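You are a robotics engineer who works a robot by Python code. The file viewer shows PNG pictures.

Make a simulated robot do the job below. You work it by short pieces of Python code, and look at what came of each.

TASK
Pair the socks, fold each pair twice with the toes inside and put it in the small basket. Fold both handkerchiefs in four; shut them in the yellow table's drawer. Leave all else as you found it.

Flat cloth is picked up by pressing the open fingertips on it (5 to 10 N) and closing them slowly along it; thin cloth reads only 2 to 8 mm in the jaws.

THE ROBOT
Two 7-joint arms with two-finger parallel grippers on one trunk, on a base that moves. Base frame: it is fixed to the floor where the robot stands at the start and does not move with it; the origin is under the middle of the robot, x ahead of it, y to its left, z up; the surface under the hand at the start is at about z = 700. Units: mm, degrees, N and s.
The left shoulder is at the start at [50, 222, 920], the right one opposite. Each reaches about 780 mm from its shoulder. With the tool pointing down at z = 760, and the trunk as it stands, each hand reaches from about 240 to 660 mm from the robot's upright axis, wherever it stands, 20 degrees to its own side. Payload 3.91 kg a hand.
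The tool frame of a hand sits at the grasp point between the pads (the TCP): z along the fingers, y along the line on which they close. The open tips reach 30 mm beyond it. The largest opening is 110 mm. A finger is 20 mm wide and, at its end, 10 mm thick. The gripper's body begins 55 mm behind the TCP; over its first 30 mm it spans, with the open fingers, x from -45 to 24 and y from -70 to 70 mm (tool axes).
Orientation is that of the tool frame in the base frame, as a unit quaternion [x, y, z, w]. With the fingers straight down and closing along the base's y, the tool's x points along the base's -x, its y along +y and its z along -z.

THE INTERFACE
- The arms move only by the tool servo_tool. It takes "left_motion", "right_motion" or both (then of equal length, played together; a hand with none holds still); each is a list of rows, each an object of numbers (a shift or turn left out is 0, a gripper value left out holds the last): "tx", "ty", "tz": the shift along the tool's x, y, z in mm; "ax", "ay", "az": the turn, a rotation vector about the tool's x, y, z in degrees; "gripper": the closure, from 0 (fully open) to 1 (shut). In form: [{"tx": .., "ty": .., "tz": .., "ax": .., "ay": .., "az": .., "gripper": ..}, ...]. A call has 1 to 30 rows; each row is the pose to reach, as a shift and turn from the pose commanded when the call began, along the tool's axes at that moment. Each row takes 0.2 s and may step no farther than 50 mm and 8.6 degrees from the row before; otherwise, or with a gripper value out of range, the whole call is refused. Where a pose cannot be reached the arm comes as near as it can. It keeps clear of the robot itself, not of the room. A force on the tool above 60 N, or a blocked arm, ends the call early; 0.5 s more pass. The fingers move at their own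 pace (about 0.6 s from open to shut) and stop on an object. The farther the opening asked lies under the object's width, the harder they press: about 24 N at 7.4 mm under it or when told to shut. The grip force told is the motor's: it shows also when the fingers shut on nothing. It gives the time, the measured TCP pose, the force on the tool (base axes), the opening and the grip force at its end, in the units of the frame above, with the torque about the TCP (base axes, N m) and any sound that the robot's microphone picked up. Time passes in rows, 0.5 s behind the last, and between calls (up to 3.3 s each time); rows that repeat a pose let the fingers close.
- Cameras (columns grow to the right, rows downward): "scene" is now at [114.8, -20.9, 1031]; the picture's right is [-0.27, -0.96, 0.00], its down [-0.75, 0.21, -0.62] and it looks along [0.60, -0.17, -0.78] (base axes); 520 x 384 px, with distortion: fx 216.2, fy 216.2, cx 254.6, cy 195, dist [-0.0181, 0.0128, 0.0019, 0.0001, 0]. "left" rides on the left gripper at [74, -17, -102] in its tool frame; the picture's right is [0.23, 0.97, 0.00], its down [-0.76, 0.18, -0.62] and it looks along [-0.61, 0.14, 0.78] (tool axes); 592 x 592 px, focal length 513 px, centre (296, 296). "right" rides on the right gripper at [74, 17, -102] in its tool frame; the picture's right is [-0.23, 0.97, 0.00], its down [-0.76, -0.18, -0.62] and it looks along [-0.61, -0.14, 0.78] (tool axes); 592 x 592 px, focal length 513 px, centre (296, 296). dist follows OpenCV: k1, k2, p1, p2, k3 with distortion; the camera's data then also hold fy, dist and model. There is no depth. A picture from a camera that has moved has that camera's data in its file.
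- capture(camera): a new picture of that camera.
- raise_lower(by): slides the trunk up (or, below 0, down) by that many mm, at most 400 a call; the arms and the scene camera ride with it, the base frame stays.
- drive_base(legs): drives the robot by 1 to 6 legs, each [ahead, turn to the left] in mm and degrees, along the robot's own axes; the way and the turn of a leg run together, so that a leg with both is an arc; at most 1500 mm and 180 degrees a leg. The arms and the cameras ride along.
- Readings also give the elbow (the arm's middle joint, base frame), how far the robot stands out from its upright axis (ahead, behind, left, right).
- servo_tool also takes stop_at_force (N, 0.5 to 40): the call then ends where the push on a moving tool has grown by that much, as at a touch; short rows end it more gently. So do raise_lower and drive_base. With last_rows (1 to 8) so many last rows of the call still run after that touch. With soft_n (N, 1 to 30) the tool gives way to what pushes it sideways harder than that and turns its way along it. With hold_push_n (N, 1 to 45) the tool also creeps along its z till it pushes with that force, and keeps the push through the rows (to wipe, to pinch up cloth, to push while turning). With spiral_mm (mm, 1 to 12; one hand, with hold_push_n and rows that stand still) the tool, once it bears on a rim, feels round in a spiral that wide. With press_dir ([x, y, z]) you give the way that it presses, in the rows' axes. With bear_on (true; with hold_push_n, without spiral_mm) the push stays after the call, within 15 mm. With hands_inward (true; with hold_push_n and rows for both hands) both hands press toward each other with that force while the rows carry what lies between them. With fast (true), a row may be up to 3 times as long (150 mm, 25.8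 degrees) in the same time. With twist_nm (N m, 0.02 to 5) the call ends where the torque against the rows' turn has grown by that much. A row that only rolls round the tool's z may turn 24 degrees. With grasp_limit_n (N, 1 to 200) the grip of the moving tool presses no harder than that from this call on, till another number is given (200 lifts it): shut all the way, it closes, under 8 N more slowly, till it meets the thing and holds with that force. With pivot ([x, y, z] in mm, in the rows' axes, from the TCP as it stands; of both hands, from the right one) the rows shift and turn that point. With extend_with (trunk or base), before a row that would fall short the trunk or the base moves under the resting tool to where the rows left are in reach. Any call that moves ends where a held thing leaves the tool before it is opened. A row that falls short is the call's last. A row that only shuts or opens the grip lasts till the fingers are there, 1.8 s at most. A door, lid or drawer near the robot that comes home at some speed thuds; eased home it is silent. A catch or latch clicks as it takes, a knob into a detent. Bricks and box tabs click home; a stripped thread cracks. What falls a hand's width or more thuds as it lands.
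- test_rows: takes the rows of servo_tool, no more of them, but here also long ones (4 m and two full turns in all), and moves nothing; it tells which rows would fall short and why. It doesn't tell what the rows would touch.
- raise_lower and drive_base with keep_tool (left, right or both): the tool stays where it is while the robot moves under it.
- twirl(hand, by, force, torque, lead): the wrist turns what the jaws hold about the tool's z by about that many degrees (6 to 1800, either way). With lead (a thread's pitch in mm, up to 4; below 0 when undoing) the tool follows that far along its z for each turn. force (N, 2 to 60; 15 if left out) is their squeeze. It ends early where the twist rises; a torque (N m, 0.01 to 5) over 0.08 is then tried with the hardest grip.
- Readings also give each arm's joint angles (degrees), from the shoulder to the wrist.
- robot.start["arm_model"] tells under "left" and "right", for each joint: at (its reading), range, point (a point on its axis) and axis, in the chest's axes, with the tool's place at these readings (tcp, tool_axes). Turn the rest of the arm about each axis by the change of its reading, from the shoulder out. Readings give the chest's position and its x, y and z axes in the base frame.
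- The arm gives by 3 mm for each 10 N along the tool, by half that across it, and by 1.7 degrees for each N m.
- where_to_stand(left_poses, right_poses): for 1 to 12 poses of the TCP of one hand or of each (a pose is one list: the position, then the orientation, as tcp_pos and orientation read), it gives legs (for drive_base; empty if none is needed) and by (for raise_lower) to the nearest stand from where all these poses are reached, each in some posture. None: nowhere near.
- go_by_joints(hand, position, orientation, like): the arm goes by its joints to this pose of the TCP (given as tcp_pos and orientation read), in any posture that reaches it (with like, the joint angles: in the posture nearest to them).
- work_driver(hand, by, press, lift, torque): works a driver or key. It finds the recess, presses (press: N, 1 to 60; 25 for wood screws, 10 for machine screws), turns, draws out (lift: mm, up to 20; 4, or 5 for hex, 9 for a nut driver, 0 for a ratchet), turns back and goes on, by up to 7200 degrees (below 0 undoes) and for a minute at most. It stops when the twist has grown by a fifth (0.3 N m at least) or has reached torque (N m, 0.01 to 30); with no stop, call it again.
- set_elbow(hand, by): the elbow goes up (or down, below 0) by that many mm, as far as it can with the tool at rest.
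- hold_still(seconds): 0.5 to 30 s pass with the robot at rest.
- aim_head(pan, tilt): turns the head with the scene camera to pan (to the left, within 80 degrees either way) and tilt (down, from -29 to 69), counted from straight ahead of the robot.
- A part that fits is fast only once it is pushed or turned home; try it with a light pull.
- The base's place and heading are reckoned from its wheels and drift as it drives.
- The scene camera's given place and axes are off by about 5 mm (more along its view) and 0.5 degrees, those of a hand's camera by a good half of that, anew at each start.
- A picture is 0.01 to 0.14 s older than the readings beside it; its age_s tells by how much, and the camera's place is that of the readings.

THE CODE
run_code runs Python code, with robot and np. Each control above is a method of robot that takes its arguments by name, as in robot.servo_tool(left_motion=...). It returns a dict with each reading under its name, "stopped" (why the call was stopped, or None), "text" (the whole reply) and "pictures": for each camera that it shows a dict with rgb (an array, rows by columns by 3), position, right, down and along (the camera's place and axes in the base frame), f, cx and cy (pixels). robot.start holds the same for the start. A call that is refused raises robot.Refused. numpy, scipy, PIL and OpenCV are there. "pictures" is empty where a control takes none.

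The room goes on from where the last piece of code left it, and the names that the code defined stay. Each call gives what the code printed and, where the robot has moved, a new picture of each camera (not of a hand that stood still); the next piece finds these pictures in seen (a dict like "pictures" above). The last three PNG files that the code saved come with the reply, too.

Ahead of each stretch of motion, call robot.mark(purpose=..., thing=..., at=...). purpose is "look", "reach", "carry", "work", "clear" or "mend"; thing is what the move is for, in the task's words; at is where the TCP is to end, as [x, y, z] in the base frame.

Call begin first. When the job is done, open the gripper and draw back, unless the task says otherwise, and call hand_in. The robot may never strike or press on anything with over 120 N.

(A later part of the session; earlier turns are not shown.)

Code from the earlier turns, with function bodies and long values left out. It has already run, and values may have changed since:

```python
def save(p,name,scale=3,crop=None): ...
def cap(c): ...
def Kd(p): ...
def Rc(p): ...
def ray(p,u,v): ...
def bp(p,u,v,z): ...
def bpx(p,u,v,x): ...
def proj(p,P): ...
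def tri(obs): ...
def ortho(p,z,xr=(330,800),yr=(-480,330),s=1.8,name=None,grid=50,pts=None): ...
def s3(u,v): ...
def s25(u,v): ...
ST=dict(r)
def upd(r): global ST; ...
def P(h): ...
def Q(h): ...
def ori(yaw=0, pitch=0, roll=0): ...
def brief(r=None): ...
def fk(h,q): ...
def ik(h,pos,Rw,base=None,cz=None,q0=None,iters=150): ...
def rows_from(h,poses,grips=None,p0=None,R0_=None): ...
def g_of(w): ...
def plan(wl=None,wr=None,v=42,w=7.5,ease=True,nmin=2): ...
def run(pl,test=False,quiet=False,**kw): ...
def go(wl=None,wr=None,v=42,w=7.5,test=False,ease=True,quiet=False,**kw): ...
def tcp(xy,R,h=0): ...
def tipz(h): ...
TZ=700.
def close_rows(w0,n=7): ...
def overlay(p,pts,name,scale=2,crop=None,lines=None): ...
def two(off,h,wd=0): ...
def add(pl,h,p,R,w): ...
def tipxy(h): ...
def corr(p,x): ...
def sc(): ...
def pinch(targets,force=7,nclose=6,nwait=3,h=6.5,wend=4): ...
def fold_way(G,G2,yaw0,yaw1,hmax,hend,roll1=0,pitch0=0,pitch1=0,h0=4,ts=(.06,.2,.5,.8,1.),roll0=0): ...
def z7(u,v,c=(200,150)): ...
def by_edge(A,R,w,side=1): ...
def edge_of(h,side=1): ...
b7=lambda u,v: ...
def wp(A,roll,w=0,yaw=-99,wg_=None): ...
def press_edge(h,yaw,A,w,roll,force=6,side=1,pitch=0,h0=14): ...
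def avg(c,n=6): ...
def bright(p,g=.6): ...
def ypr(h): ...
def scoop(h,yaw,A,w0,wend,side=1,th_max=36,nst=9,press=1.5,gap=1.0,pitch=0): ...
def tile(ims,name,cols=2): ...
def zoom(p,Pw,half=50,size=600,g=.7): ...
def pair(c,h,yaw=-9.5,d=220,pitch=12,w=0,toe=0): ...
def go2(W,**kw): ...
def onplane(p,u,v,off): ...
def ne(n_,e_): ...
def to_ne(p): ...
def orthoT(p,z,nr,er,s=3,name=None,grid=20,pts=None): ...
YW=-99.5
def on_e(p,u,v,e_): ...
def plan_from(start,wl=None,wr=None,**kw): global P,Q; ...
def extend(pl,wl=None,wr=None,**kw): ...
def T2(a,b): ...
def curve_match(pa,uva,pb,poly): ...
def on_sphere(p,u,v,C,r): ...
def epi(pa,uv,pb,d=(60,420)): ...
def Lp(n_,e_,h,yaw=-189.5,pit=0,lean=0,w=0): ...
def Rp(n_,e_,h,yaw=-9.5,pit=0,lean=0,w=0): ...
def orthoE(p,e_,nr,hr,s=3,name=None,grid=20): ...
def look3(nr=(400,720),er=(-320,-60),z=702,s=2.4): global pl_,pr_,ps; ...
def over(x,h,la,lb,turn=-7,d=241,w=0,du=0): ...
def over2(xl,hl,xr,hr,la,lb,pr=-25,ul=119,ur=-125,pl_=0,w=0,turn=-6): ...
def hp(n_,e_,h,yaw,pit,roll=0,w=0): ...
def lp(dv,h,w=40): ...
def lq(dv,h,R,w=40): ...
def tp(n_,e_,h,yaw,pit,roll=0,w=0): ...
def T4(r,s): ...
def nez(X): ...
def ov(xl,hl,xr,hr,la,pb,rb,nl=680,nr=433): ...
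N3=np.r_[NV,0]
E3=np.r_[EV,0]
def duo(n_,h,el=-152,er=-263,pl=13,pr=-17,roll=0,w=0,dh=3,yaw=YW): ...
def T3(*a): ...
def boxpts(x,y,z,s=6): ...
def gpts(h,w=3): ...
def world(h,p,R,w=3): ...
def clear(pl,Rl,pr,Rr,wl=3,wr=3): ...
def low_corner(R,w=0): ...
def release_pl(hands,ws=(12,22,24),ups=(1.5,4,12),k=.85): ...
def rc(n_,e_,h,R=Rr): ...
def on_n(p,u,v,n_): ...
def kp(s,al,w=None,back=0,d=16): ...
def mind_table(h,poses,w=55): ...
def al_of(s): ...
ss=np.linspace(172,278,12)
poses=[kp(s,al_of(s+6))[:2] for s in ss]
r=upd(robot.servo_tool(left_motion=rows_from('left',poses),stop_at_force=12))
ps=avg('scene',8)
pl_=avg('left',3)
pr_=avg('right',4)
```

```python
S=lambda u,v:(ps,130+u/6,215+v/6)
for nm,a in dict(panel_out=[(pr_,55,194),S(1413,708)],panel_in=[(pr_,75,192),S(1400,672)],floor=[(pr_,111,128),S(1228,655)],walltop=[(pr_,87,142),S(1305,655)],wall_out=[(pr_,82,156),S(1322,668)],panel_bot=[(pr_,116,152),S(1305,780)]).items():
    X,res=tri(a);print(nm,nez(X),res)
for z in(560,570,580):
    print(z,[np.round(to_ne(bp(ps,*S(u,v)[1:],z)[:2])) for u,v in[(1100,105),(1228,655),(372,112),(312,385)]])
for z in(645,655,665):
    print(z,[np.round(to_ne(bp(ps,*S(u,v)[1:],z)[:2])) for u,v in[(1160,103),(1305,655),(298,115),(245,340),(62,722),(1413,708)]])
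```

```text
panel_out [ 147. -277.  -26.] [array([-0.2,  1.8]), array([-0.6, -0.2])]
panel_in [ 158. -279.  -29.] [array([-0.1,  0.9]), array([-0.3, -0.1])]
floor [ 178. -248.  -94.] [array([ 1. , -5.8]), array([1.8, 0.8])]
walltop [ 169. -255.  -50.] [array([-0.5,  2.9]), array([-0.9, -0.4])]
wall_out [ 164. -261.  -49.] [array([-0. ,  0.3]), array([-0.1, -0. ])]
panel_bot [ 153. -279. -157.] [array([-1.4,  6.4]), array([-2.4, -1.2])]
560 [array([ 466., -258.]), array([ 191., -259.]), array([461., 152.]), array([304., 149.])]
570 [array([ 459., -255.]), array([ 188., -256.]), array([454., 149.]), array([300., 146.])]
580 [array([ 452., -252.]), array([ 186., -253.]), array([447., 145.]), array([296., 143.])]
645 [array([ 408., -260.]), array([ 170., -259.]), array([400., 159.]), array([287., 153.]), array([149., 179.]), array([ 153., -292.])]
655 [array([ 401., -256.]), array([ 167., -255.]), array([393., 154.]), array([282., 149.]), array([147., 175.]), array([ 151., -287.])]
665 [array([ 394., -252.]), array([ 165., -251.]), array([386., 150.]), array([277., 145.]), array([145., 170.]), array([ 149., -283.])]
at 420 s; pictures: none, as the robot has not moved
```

```python
print('floor',nez(on_n(pr_,111,128,171)),nez(on_n(pr_,111,128,175)))
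ZF=567
BOX=[((391,950),(-405,307),(672,700)),((146,161),(-280,178),(550,673)),((160,171),(-262,162),(560,651)),((160,700),(-264,-254),(560,651)),((160,700),(152,163),(560,651)),((423,900),(-305,-281),(550,672)),((423,900),(180,204),(550,672))]
def dist_boxes(G,boxes=BOX):
    X=np.c_[G@N3,G@E3,G[:,2]];o=[]
    for b in boxes:
        b=np.array(b,float);d=np.maximum(np.maximum(b[:,0]-X,X-b[:,1]),0);o.append(np.linalg.norm(d,axis=1).min())
    return np.array(o)
def room(h,p,R,w=4,body=True):
    g=gpts(h,w)
    if body:g=g[g[:,2]<0]
    d=dist_boxes(R.apply(g)+p);return int(d.min()),int(d.argmin())
def duoz(n_,z,ec,sep,pl,pr,roll,w=0,rot=0):
    c=np.array([n_,ec]);u=np.array([-np.sin(np.radians(rot)),np.cos(np.radians(rot))])*sep/2
    return hp(*(c+u),z-TZ,YW+rot,pl,roll,w),hp(*(c-u),z-TZ,YW+rot,pr,roll,w)
def check(W,doik=True):
    q={'left':None,'right':None}
    for a,b in W:
        s='n%.0f z%.0f hands %d room %s %s'%(nez(a[0]+a[1].apply([0,0,30]))[0],(a[0]+a[1].apply([0,0,30]))[2],clear(a[0],a[1],b[0],b[1],a[2] or 4,b[2] or 4),room('left',a[0],a[1]),room('right',b[0],b[1]))
        if doik:
            for h,x in(('left',a),('right',b)):
                k=ik(h,x[0],x[1],q0=q[h]);q[h]=k[0];s+=' %s %s'%(k[0].astype(int),k[1])
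        print(s)
def lay_path(n0,e0,e1,sep,pl,pr,rot=0):
    return [duoz(n0-18,716,e0+(e1-e0)*.15,sep,pl,pr,14,rot=rot*.9),duoz(410,722,e0+(e1-e0)*.65,sep,pl,pr,22,rot=rot*.4),duoz(355,705,e1,sep,pl,pr,26),duoz(330,660,e1,sep,pl,pr,26),duoz(320,612,e1,sep,pl,pr,25),duoz(303,ZF+16,e1,sep,pl,pr,21),duoz(272,ZF+9,e1,sep,pl,pr,11),duoz(240,ZF+7,e1,sep,pl,pr,0)]
Wb=[duoz(478,750,-24,84,20,-20,6,24),duoz(478,703,-24,84,20,-20,6,24)]+lay_path(488,-24,32,84,20,-20)
check(Wb)
Wp=[duoz(465,750,-228,90,25,-10,6,24,10),duoz(465,703,-228,90,25,-10,6,24,10)]+lay_path(475,-228,-138,90,25,-10,10)
check(Wp)
```

```text
floor [ 171. -252. -110.] [ 175. -251.  -95.]
n478 z753 hands 38 room (77, 0) (77, 0) [ 71  24 -75  68  82 -72 -48] 0.0 [  87   16 -105   65  -76   56  -44] 0.0
n478 z706 hands 38 room (30, 0) (30, 0) [ 67  22 -76  64  81 -67 -52] 0.1 [  82   14 -106   60  -77   52  -47] 0.1
n470 z719 hands 36 room (40, 0) (40, 0) [ 66  29 -78  79  73 -62 -41] 0.2 [  87   17 -112   74  -88   43  -29] 0.0
n410 z725 hands 32 room (44, 0) (44, 0) [ 62  43 -80 104  57 -58 -23] 0.0 [  94   16 -121   95 -117   39   11] 0.2
n355 z708 hands 30 room (51, 0) (51, 0) [ 55  52 -82 118  42 -55 -12] 0.0 [  89   14 -121  105 -137   49   32] 0.0
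n330 z663 hands 30 room (55, 0) (55, 0) [ 48  52 -85 117  33 -51  -8] 0.0 [  82   12 -123  105 -147   51   37] 0.2
n320 z615 hands 30 room (30, 4) (40, 1) [ 44  50 -87 111  28 -46  -7] 0.0 [  75   11 -125   99 -152   48   39] 0.1
n303 z586 hands 33 room (8, 4) (22, 2) [ 43  48 -89 107  31 -43 -10] 0.0 [  73   10 -127   95 -151   44   37] 0.0
n272 z579 hands 37 room (12, 2) (11, 2) [ 47  49 -93 107  46 -44 -19] 0.1 [  76    9 -130   95 -138   36   30] 0.0
n240 z577 hands 39 room (0, 2) (0, 2) [ 51  48 -96 105  63 -47 -29] 0.2 [  81    5 -136   94 -116   26   17] 0.0
n457 z754 hands 27 room (76, 0) (79, 0) [ 66  -5 -69  55  63 -69 -25] 0.0 [  92   38 -111   71  -74   63  -71] 0.0
n457 z707 hands 27 room (29, 0) (32, 0) [ 63  -6 -70  50  62 -64 -29] 0.0 [  86   36 -112   67  -75   58  -72] 0.1
n450 z720 hands 25 room (38, 0) (41, 0) [ 62   0 -74  66  53 -63 -16] 0.0 [  90   41 -115   82  -84   48  -59] 0.0
n407 z726 hands 21 room (44, 0) (44, 0) [ 58  14 -78  91  42 -65  -5] 0.0 [  96   43 -123  105 -113   42  -18] 0.2
n355 z709 hands 19 room (49, 0) (52, 0) [ 53  23 -81 106  32 -65   0] 0.0 [  90   42 -123  118 -138   52   10] 0.1
n330 z664 hands 19 room (55, 0) (51, 3) [ 47  24 -85 106  25 -62   3] 0.0 [  82   42 -124  118 -149   52   17] 0.2
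n320 z616 hands 20 room (42, 1) (18, 3) [ 43  23 -87 100  21 -56   3] 0.0 [  75   39 -125  112 -155   49   20] 0.1
n303 z587 hands 22 room (23, 2) (13, 3) [ 42  22 -89  96  23 -52   1] 0.0 [  73   37 -126  108 -153   46   19] 0.0
n272 z580 hands 25 room (12, 2) (12, 3) [ 44  23 -91  96  38 -51  -6] 0.1 [  76   36 -130  108 -138   41   11] 0.0
n240 z578 hands 27 room (0, 2) (0, 2) [ 47  23 -93  95  54 -52 -15] 0.1 [  81   33 -135  107 -118   36   -1] 0.2
at 420 s; pictures: none, as the robot has not moved
```

```python
a,b=duoz(476,752,-24,86,20,-20,6,26)
p0=P('left');R0l=Q('left')
pl={'left':([(p0+N3*2,R0l),(p0+N3*1+[0,0,8],R0l)],[g_of(46),g_of(48)]),'right':([(P('right'),Q('right'))]*2,[None,None])}
wl=[(p0+[0,0,105],ori(YW-88,-5,0),46),tp(250,15,105,YW-42,6,6,36),tp(420,35,95,YW-5,18,6,26),a]
wr=[tp(300,-262,145,YW,-13,8,38),tp(380,-200,120,YW,-17,7,32),tp(455,-105,85,YW,-20,6,26),b]
extend(pl,wl=wl,wr=wr,v=45,w=8)
print([(int(clear(x[0],x[1],y[0],y[1],40,30)),room('left',x[0],x[1],46,False)[0],room('right',y[0],y[1],30,False)[0]) for x,y in zip(pl['left'][0],pl['right'][0])])
r=run(pl,test=True)
```

```text
[(194, 8, 171), (193, 9, 171), (186, 10, 169), (172, 11, 165), (166, 43, 158), (164, 65, 151), (167, 86, 143), (158, 104, 135), (155, 119, 129), (145, 133, 122), (129, 145, 115), (112, 126, 108), (98, 109, 101), (89, 100, 94), (84, 93, 85), (73, 81, 71), (50, 58, 55), (40, 48, 49)]
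18 rows: every row is in reach
at 420 s; pictures: scene
```

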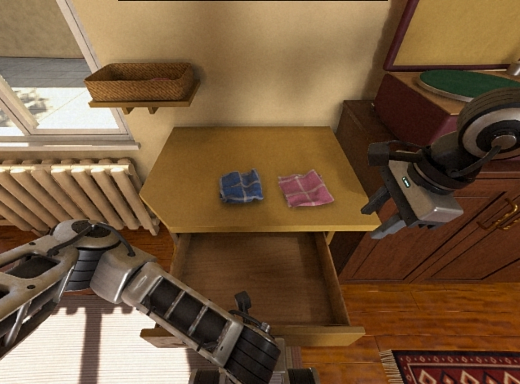

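```python
pl['left'][0][0]=(p0,R0l)
ps_d=ps;pr_d=pr_
robot.mark(purpose='reach',thing='blue handkerchief',at=[float(x) for x in a[0]])
run(pl)
look3((400,650),(-130,90),z=708,s=2.8)
```

```text
t=425.0 stopped=None base=[-93.0, -38.5, -9.1] chestz=1054
 left pos=[468.7, -49.9, 776.9] ypr=(-99,20,5) F=[-0.6, 0.7, -1.7] w=25.6 gf=0.0 q=[66.7, 22.4, -68.3, 68.2, 77.4, -75.9, -49.6] el=[264.0, 226.0, 949.0]
 right pos=[454.1, -154.2, 783.8] ypr=(-99,-20,6) F=[0.7, -1.8, 1.5] w=25.9 gf=0.1 q=[87.1, 16.3, -104.4, 65.0, -76.0, 56.3, -44.3] el=[196.0, -376.0, 1034.0] ["left joints allow a turn about the tool's z of: [120.0, -260.0]", "right joints allow a turn about the tool's z of: [230.0, -120.0]"]
at 425 s; pictures: scene, right, left, o.png
```

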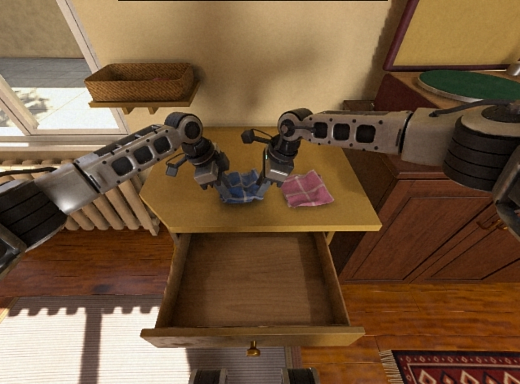

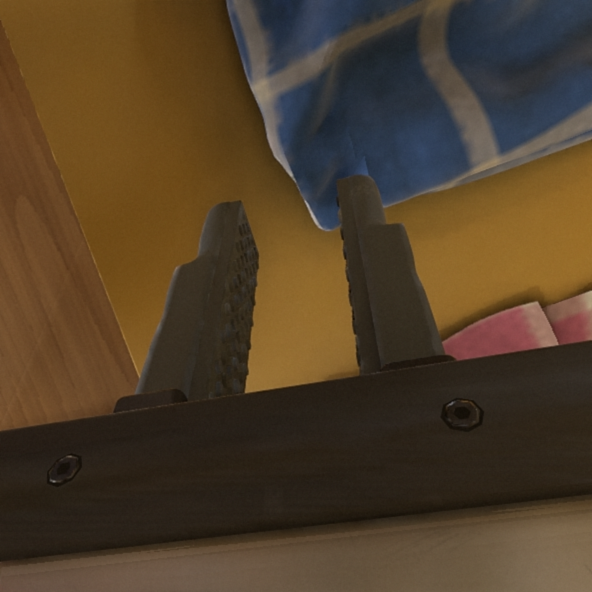

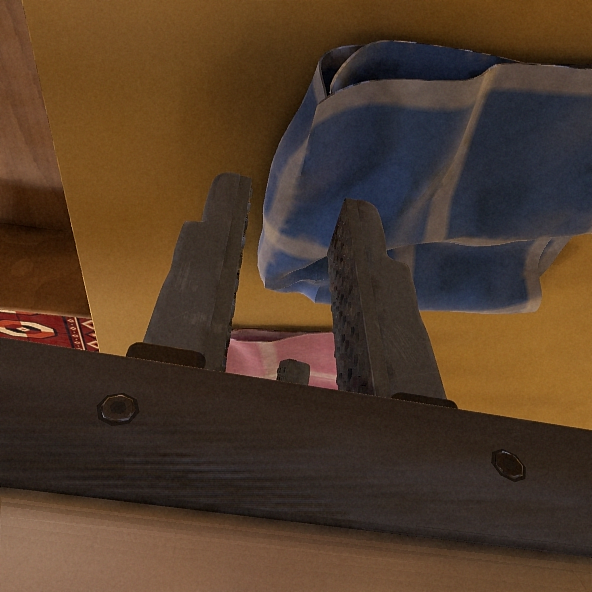

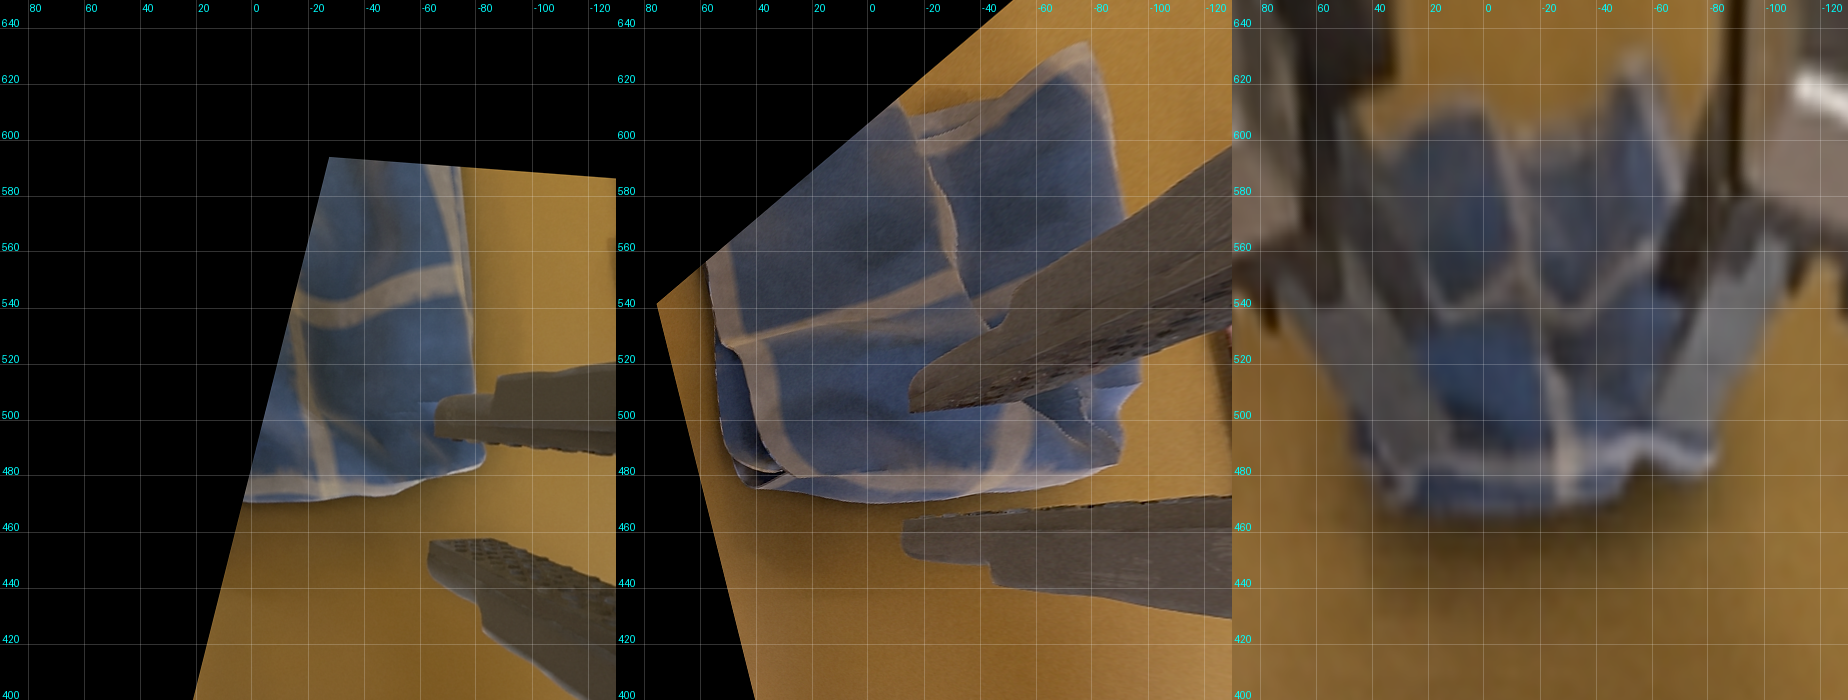

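```python
def on_e(p,u,v,e_):
    w=ray(p,u,v);o=np.array(p['position'],float);return o+w*(e_-o@E3)/(w@E3)
save(bright(pl_,.5),'a.png',5,(0,160,130,360))
for e_ in(-250,-255): print(e_,[nez(on_e(pl_,u,v,e_)) for u,v in[(0,223),(70,229),(0,300),(85,308)]])
print([nez(on_e(pr_d,u,v,-255)) for u,v in[(111,128),(441,55)]],[nez(bp(pr_d,u,v,z)) for z in(570,590) for u,v in[(111,128),(441,55)]])
ps=avg('scene',8);save(bright(ps,.6),'s.png',6,(130,215,380,365))
```

```text
-250 [array([ 290., -250., -123.]), array([ 344., -250., -127.]), array([ 309., -250.,  -52.]), array([ 370., -250.,  -53.])]
-255 [array([ 288., -255., -127.]), array([ 343., -255., -131.]), array([ 308., -255.,  -55.]), array([ 370., -255.,  -56.])]
[array([ 159., -255., -152.]), array([ 426., -255., -128.])] [array([ 166., -254., -130.]), array([ 427., -255., -130.]), array([ 171., -252., -110.]), array([ 420., -254., -110.])]
at 425 s; pictures: a.png, s.png
```

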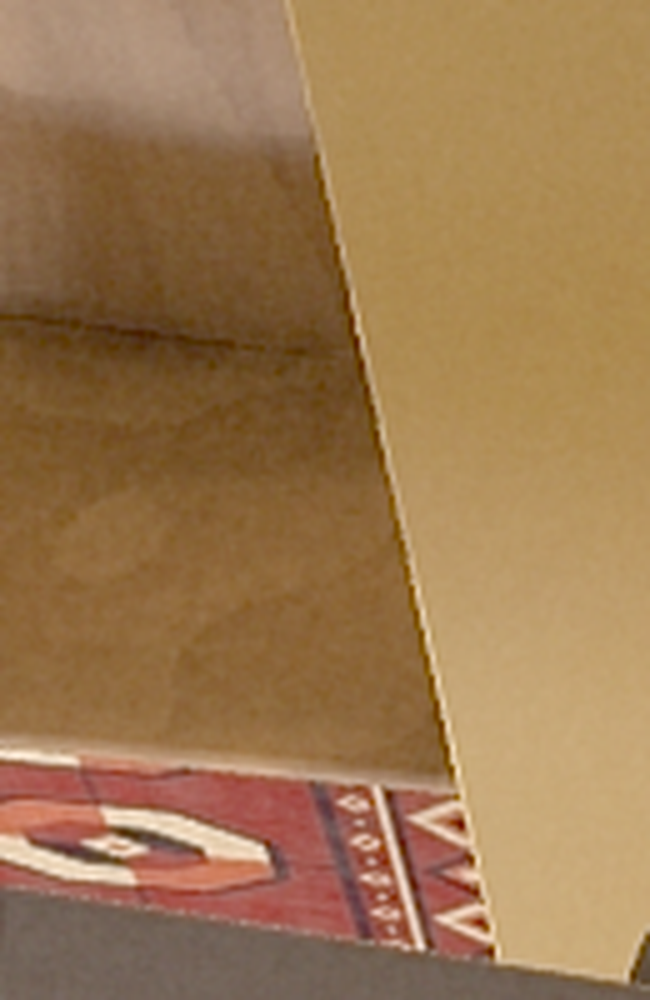

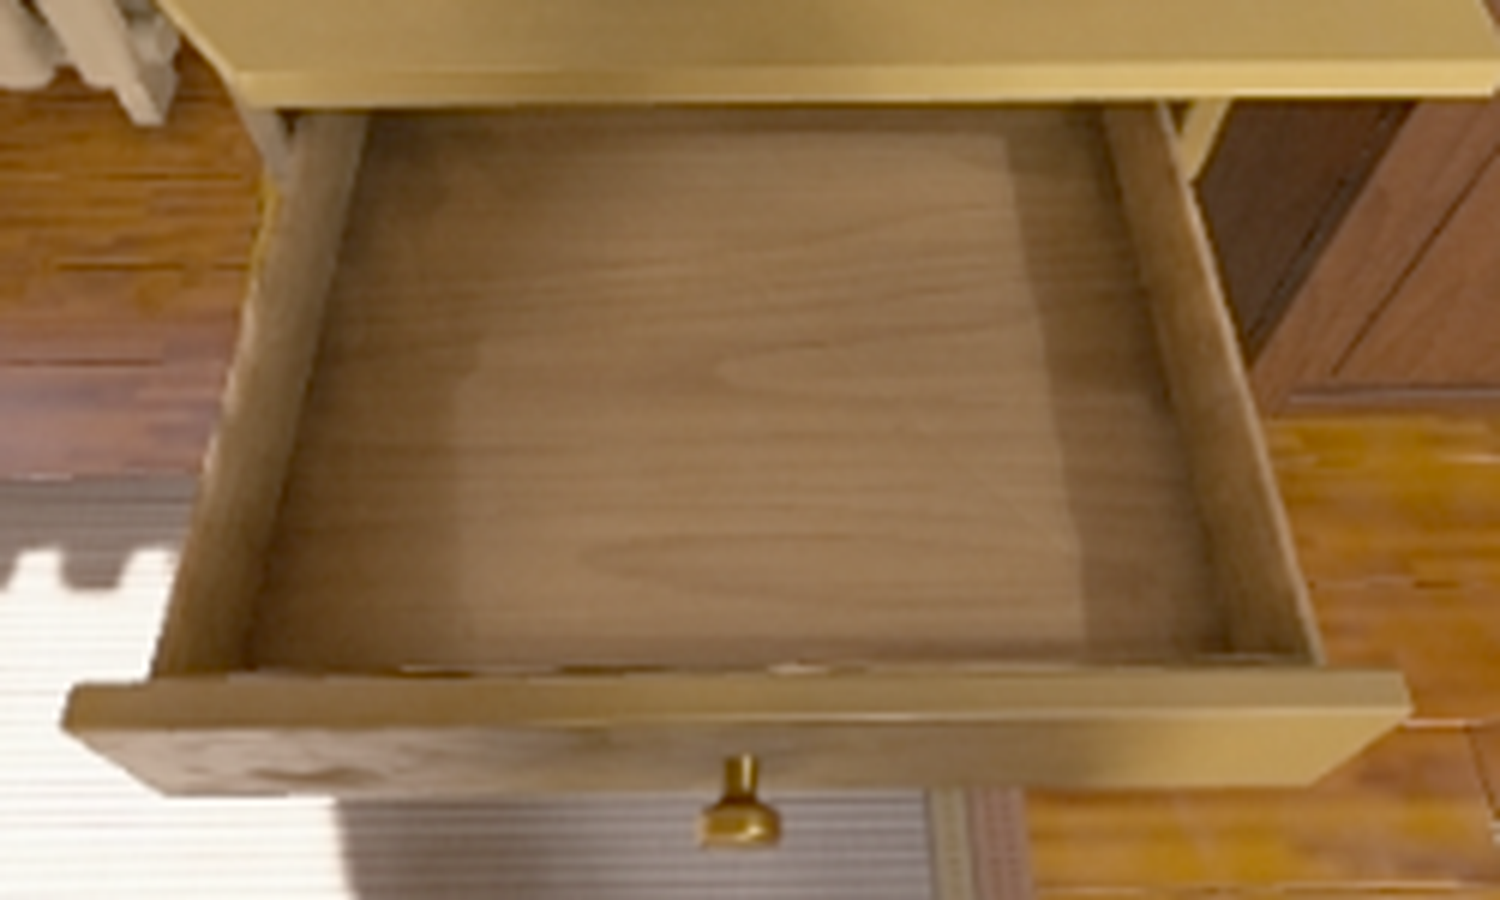

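```python
ZF=571
def pinch2(T,force=5,h=6,ws=(19,13,0),wend=4):
    """T: hand->(n_farpad,e,yaw,pitch,roll,w)"""
    tg={}
    for hd,(nf,e_,yaw,pit,roll,w) in T.items():
        R=ori(yaw,pit,roll);y=R.apply([0,1,0]);xy=ne(nf,e_)-y[:2]*w/2
        tg[hd]=(xy,R,w)
    W={hd:[(tcp(xy,R,30),R,w),(tcp(xy,R,h+5),R,w)] for hd,(xy,R,w) in tg.items()}
    pl=plan(W.get('left'),W.get('right'),v=18,ease=False)
    r=run(pl,quiet=True)
    rows={}
    for hd,(xy,R,w) in tg.items():
        pA=tcp(xy,R,h);z=R.apply([0,0,1]);y=R.apply([0,1,0])
        poses=[(pA+z*.1*i,R) for i in range(4)];gr=[None]*4
        for i,wi in enumerate(ws):
            poses.append((pA+z*.1*(4+i)+y*(w-max(wi,wend))/2,R));gr.append(1. if wi<=0 else g_of(wi))
        for i in range(2): poses.append(poses[-1]);gr.append(1.)
        rows[hd+'_motion']=rows_from(hd,poses,gr)
    r=upd(robot.servo_tool(**rows,hold_push_n=force));brief(r)
    for hd in T: print(hd,nez(P(hd)+Q(hd).apply([0,0,30])),round(float(tipz(hd)),1))
    return r
T={'left':(484,20,YW,20,6,25),'right':(491,-63,YW,-20,6,25)}
a,b=duoz(476,703,-21.5,83,20,-20,6,25);print(clear(a[0],a[1],b[0],b[1],25,25))
robot.mark(purpose='reach',thing='blue handkerchief',at=[float(x) for x in a[0]])
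pinch2(T)
look3((400,650),(-130,90),z=708,s=2.8)
```

```text
37.909582984606295
t=428.3 stopped=None base=[-93.0, -38.5, -9.1] chestz=1054
 left pos=[477.9, -52.1, 734.2] ypr=(-100,20,6) F=[-3.3, 1.2, 4.5] w=2.2 gf=24.2 q=[63.3, 19.6, -68.5, 61.2, 75.6, -70.7, -54.8] el=[259.0, 213.0, 932.0]
 right pos=[468.0, -149.7, 732.9] ypr=(-100,-20,6) F=[-0.6, -0.5, 4.3] w=4.6 gf=4.6 q=[80.4, 10.7, -104.0, 53.3, -76.0, 54.0, -50.5] el=[201.0, -348.0, 1000.0] ["left joints allow a turn about the tool's z of: [110.0, -230.0]", "right joints allow a turn about the tool's z of: [230.0, -120.0]"]
left [483.  17.   6.] 702.8
right [489. -60.   5.] 701.4
at 428 s; pictures: scene, right, left, o.png
```

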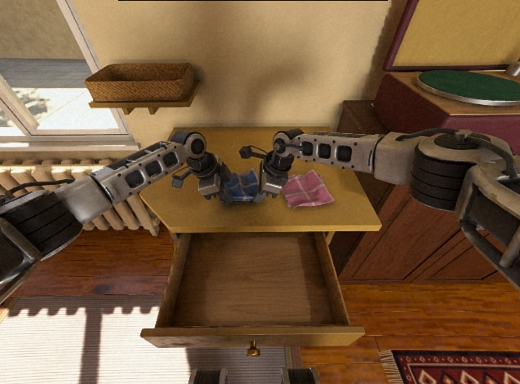

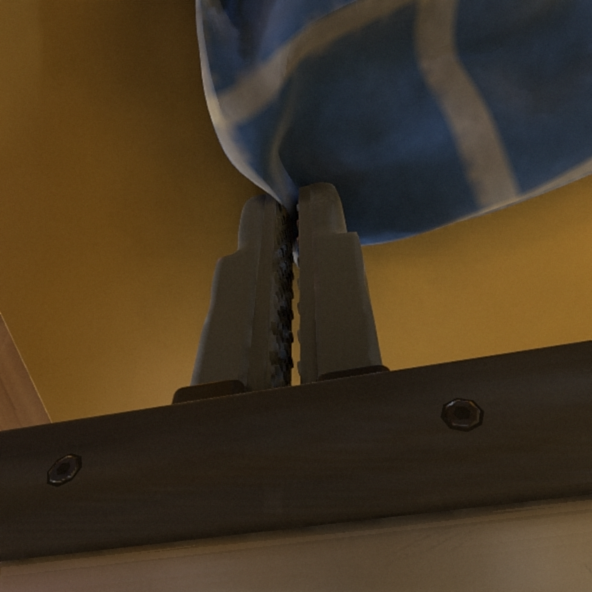

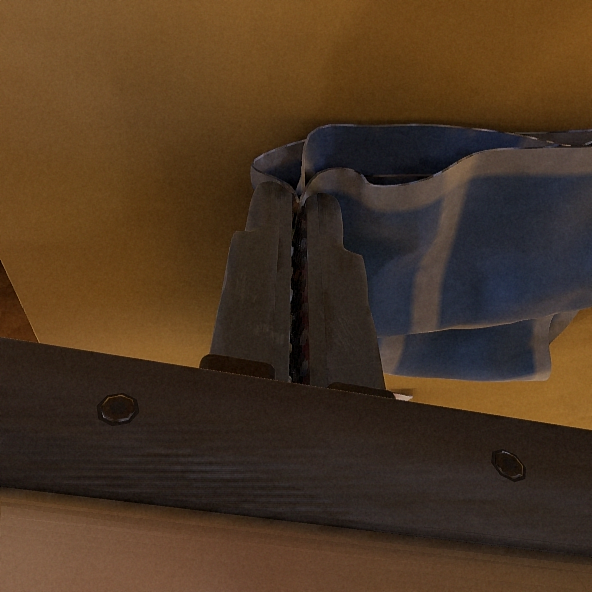

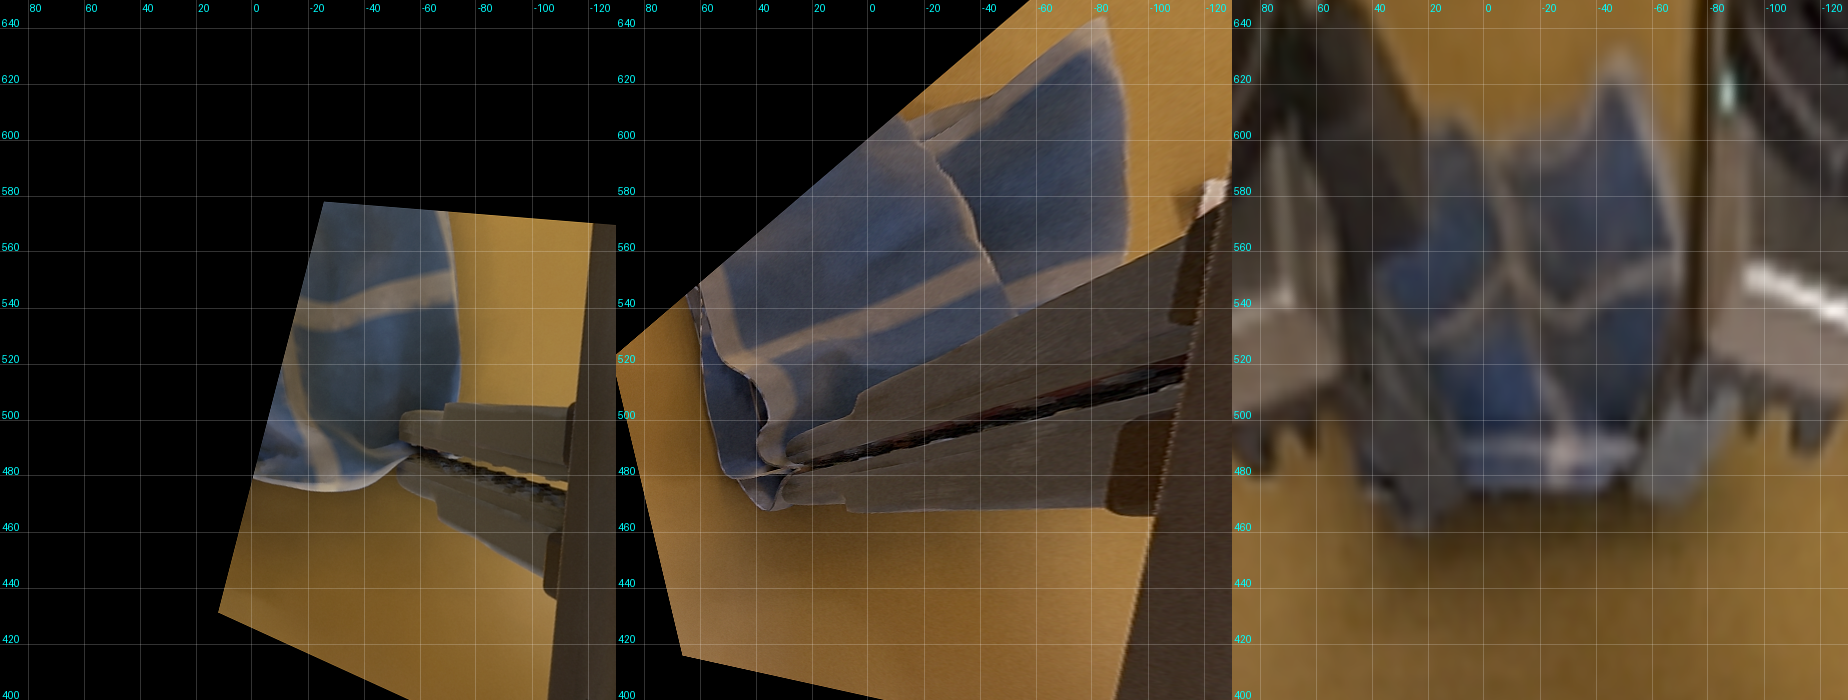

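```python
BOX[3]=((160,700),(-264,-254),(560,649));BOX[4]=((160,700),(148,159),(560,649));BOX[2]=((160,169),(-262,162),(560,649))
def dz(n_,z,ec,roll,sep=78,pl=20,pr=-20,rot=0,yw=-3,w=0):
    c=np.array([n_,ec]);u=np.array([-np.sin(np.radians(rot)),np.cos(np.radians(rot))])*sep/2
    return hp(*(c+u),z-TZ,YW+yw,pl,roll,w),hp(*(c-u),z-TZ,YW+yw,pr,roll,w)
Wb=[dz(483,712,-20,9,rot=4,yw=0),dz(460,719,-10,15,rot=3,yw=-1),dz(410,722,14,22,rot=1,yw=-2),dz(358,707,26,26),dz(332,662,26,26),dz(321,614,26,25),dz(304,ZF+15,26,20),dz(274,ZF+9,26,9),dz(246,ZF+7,26,-4)]
check(Wb,False)
r=go2(Wb,v=22,test=True)
if 'every row is in reach' in r['text']:
    robot.mark(purpose='carry',thing='blue handkerchief',at=[float(x) for x in Wb[-1][0][0]])
    go2(Wb[:3],v=22)
    look3((340,600),(-100,120),z=708,s=2.8)
```

```text
n480 z715 hands 32 room (38, 0) (38, 0)
n458 z722 hands 30 room (42, 0) (42, 0)
n409 z725 hands 26 room (44, 0) (44, 0)
n358 z710 hands 24 room (50, 0) (51, 0)
n332 z665 hands 24 room (52, 0) (54, 0)
n321 z617 hands 25 room (33, 4) (39, 1)
n304 z589 hands 28 room (14, 4) (24, 1)
n274 z583 hands 32 room (21, 4) (16, 2)
n246 z581 hands 32 room (18, 2) (9, 2)
18 rows: every row is in reach
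t=430.0 stopped=None base=[-93.0, -38.5, -9.1] chestz=1054
 left pos=[403.1, -4.2, 749.6] ypr=(-101,20,22) F=[0.2, -0.9, -1.3] w=2.2 gf=24.0 q=[53.9, 41.6, -69.9, 103.1, 55.6, -62.6, -29.8] el=[211.0, 323.0, 921.0]
 right pos=[388.7, -99.6, 749.3] ypr=(-101,-20,22) F=[1.5, -0.8, 0.5] w=1.8 gf=24.5 q=[90.0, 16.2, -116.7, 93.8, -119.2, 43.4, 10.9] el=[196.0, -377.0, 1045.0] ["left joints allow a turn about the tool's z of: [180.0, -250.0]", "right joints allow a turn about the tool's z of: [210.0, -210.0]"]
at 430 s; pictures: scene, right, left, o.png
```

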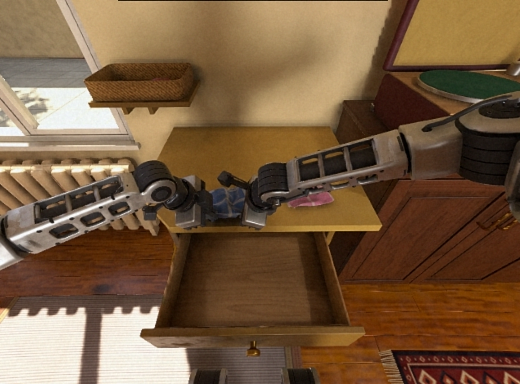

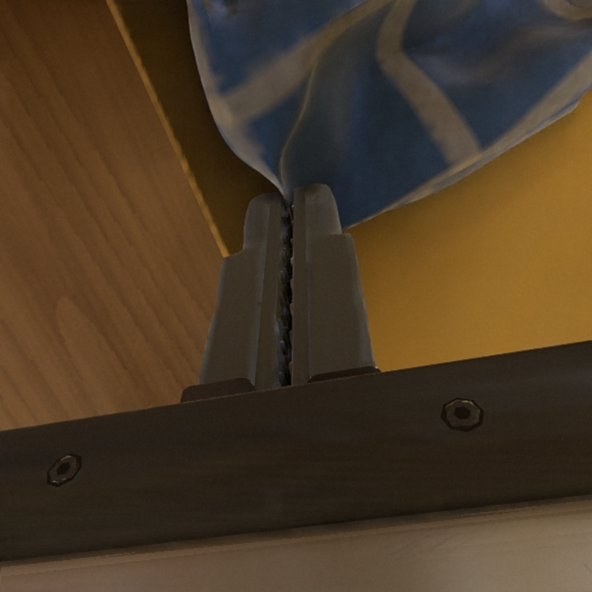

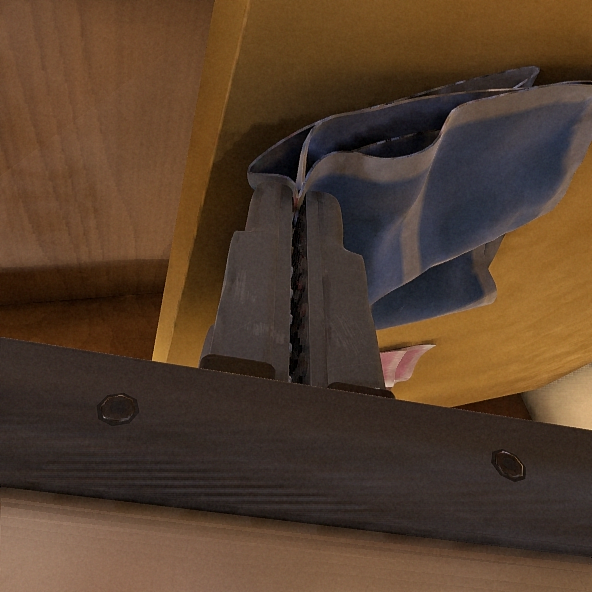

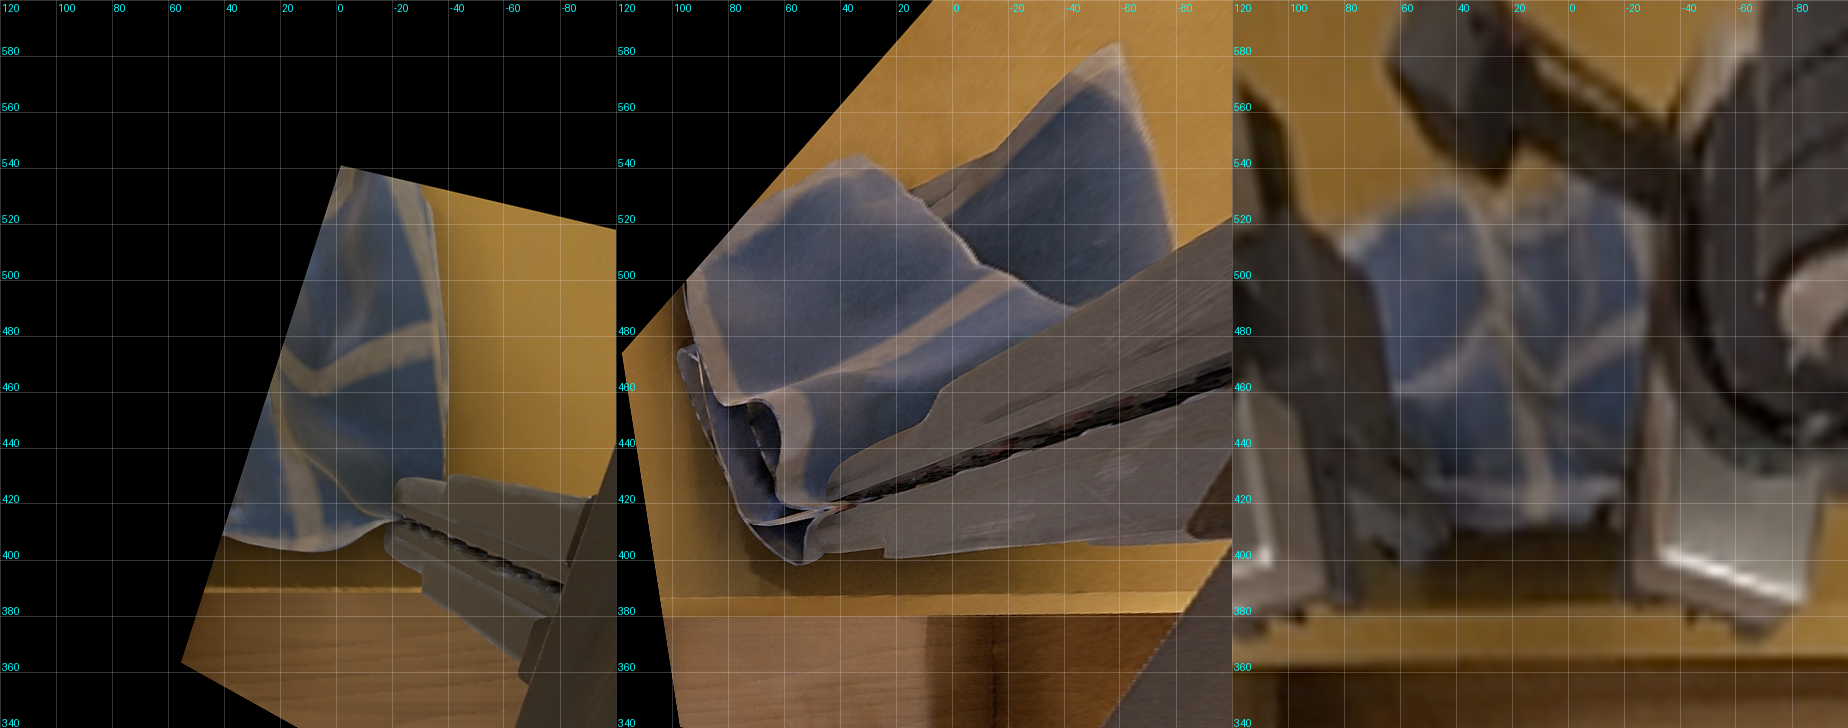

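```python
k=dict(sep=84)
Wb=[dz(358,707,24,26,sep=82),dz(333,662,24,26,**k),dz(322,614,24,25,**k),dz(305,ZF+15,24,20,**k),dz(275,ZF+10,24,9,**k),dz(248,ZF+8,24,-3,**k)]
check(Wb,False)
r=go2(Wb,v=20,test=True)
if 'every row is in reach' in r['text']:
    go2(Wb,v=20)
    look3((190,450),(-90,150),z=578,s=2.6)
```

```text
n358 z710 hands 28 room (50, 0) (51, 0)
n333 z665 hands 30 room (51, 0) (53, 0)
n322 z617 hands 30 room (34, 4) (40, 1)
n305 z589 hands 33 room (14, 4) (25, 1)
n275 z584 hands 38 room (22, 4) (17, 2)
n248 z582 hands 38 room (18, 2) (9, 2)
14 rows: every row is in reach
t=433.3 stopped=None base=[-93.0, -38.5, -9.1] chestz=1054
 left pos=[259.4, 34.1, 610.9] ypr=(-103,20,-3) F=[2.0, 1.3, 0.3] w=2.2 gf=24.3 q=[43.3, 45.1, -82.9, 101.2, 67.6, -57.0, -40.5] el=[175.0, 342.0, 893.0]
 right pos=[240.9, -68.0, 610.7] ypr=(-103,-20,-3) F=[3.4, -0.6, 3.2] w=1.8 gf=24.1 q=[73.5, 13.1, -123.8, 92.7, -110.3, 34.7, 3.4] el=[186.0, -361.0, 960.0] ["left joints allow a turn about the tool's z of: [140.0, -250.0]", "right joints allow a turn about the tool's z of: [220.0, -190.0]"]
at 433 s; pictures: scene, right, left, o.png
```

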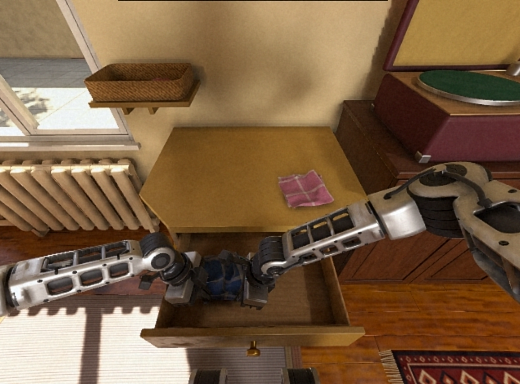

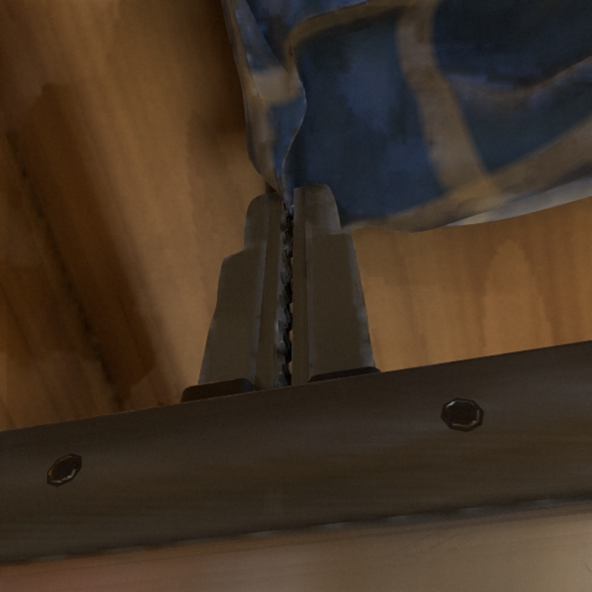

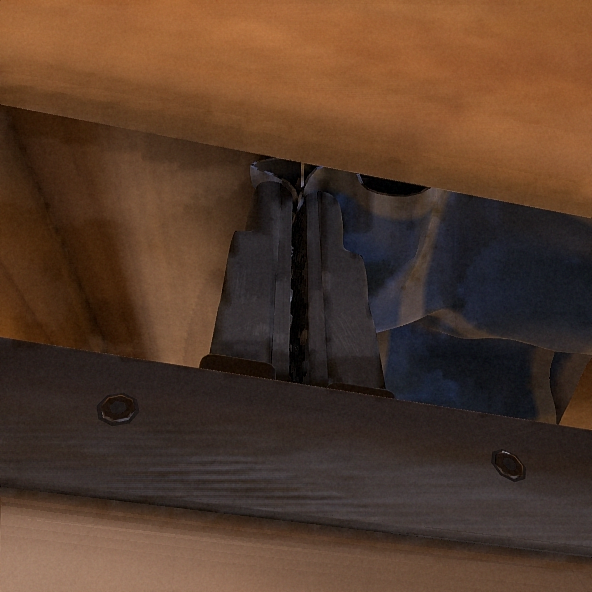

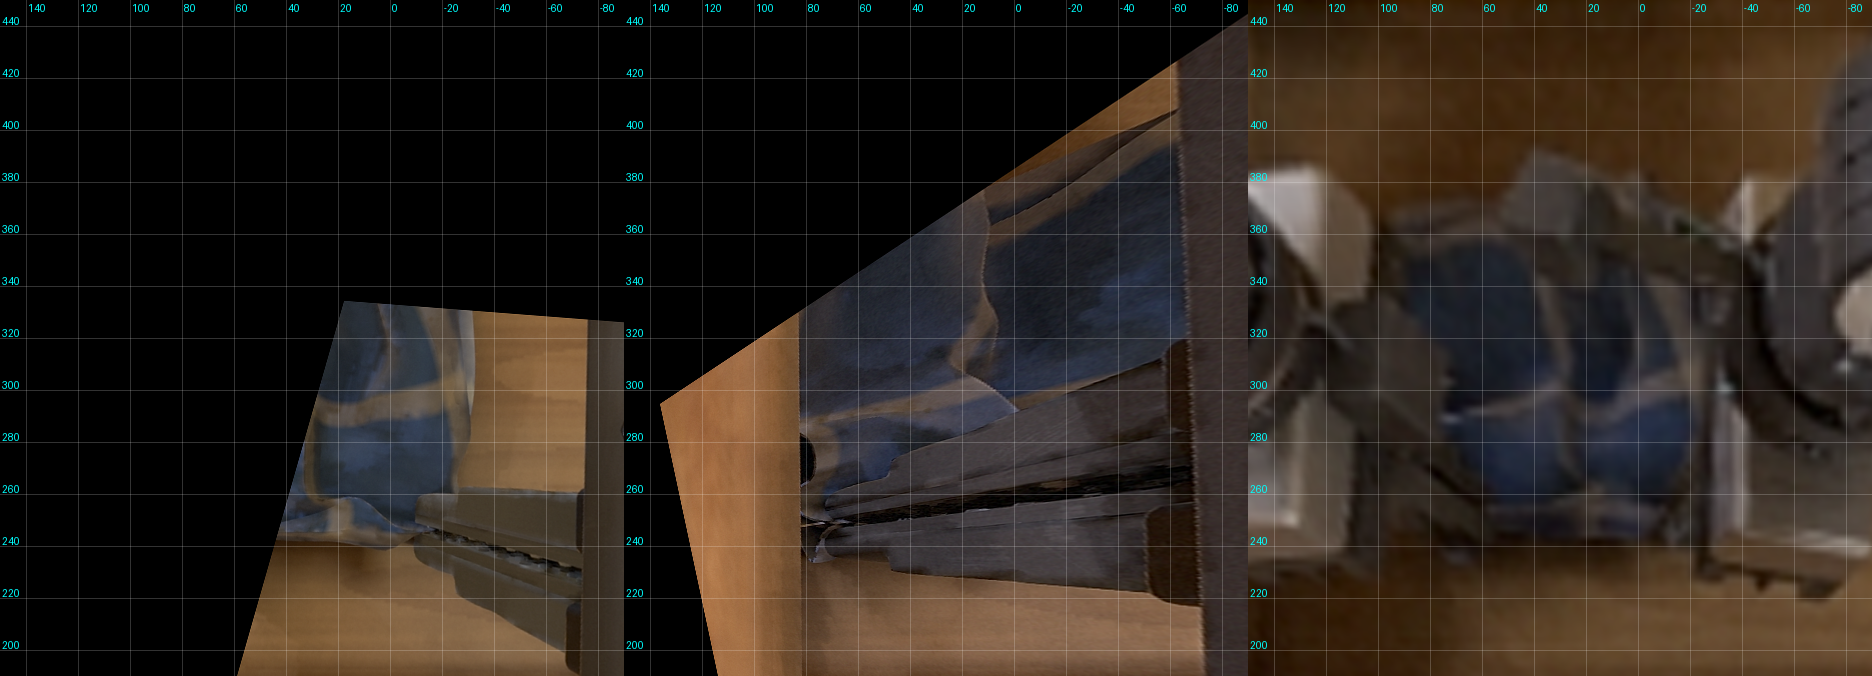

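```python
pl=release_pl(['left','right'],ws=(11,19,22),ups=(1,5,14),k=.25)
a,b=dz(459,750,-226,6,sep=86,pl=22,pr=-17,rot=8,yw=7,w=26)
W=[dz(252,650,24,-1,sep=90,w=24),dz(290,742,-10,3,sep=92,w=26,yw=-1),dz(385,775,-140,6,sep=90,pl=21,pr=-18,rot=4,yw=4,w=26),(a,b)]
extend(pl,wl=[x for x,y in W],wr=[y for x,y in W],v=42)
print([(int(clear(x[0],x[1],y[0],y[1],26,26)),room('left',x[0],x[1],26,False)[0],room('right',y[0],y[1],26,False)[0]) for x,y in zip(pl['left'][0],pl['right'][0])])
r=run(pl,test=True)
if 'every row is in reach' in r['text']:
    robot.mark(purpose='clear',thing='blue handkerchief',at=[float(x) for x in W[0][0][0]])
    p1={h:(pl[h][0],pl[h][1]) for h in pl}
    robot.mark(purpose='reach',thing='pink handkerchief',at=[float(x) for x in a[0]])
    run(pl)
    look3((400,650),(-330,-110),z=708,s=2.8)
    ps=avg('scene',8);orthoT(bright(ps,.6),580,(190,450),(-120,150),3.5,'s.png')
```

```text
[(38, 18, 8), (38, 19, 9), (38, 21, 14), (40, 29, 18), (45, 57, 54), (47, 81, 79), (46, 92, 93), (46, 83, 83), (45, 77, 75), (43, 75, 74), (41, 76, 75), (40, 72, 71), (38, 63, 63), (37, 52, 52), (36, 47, 47)]
15 rows: every row is in reach
t=436.8 stopped=None base=[-93.0, -38.5, -9.1] chestz=1054
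 left pos=[413.6, -245.7, 779.6] ypr=(-93,22,6) F=[-0.2, 0.9, 0.4] w=25.9 gf=0.0 q=[70.1, -6.5, -74.2, 51.6, 68.7, -69.3, -28.4] el=[256.0, 77.0, 959.0]
 right pos=[411.5, -349.8, 779.7] ypr=(-93,-17,6) F=[0.6, 1.0, -0.6] w=25.6 gf=0.2 q=[89.8, 40.9, -108.6, 71.4, -68.8, 60.7, -72.2] el=[125.0, -482.0, 1046.0] ["left joints allow a turn about the tool's z of: [140.0, -210.0]", "right joints allow a turn about the tool's z of: [260.0, -100.0]"]
at 437 s; pictures: scene, right, left, o.png, s.png
```

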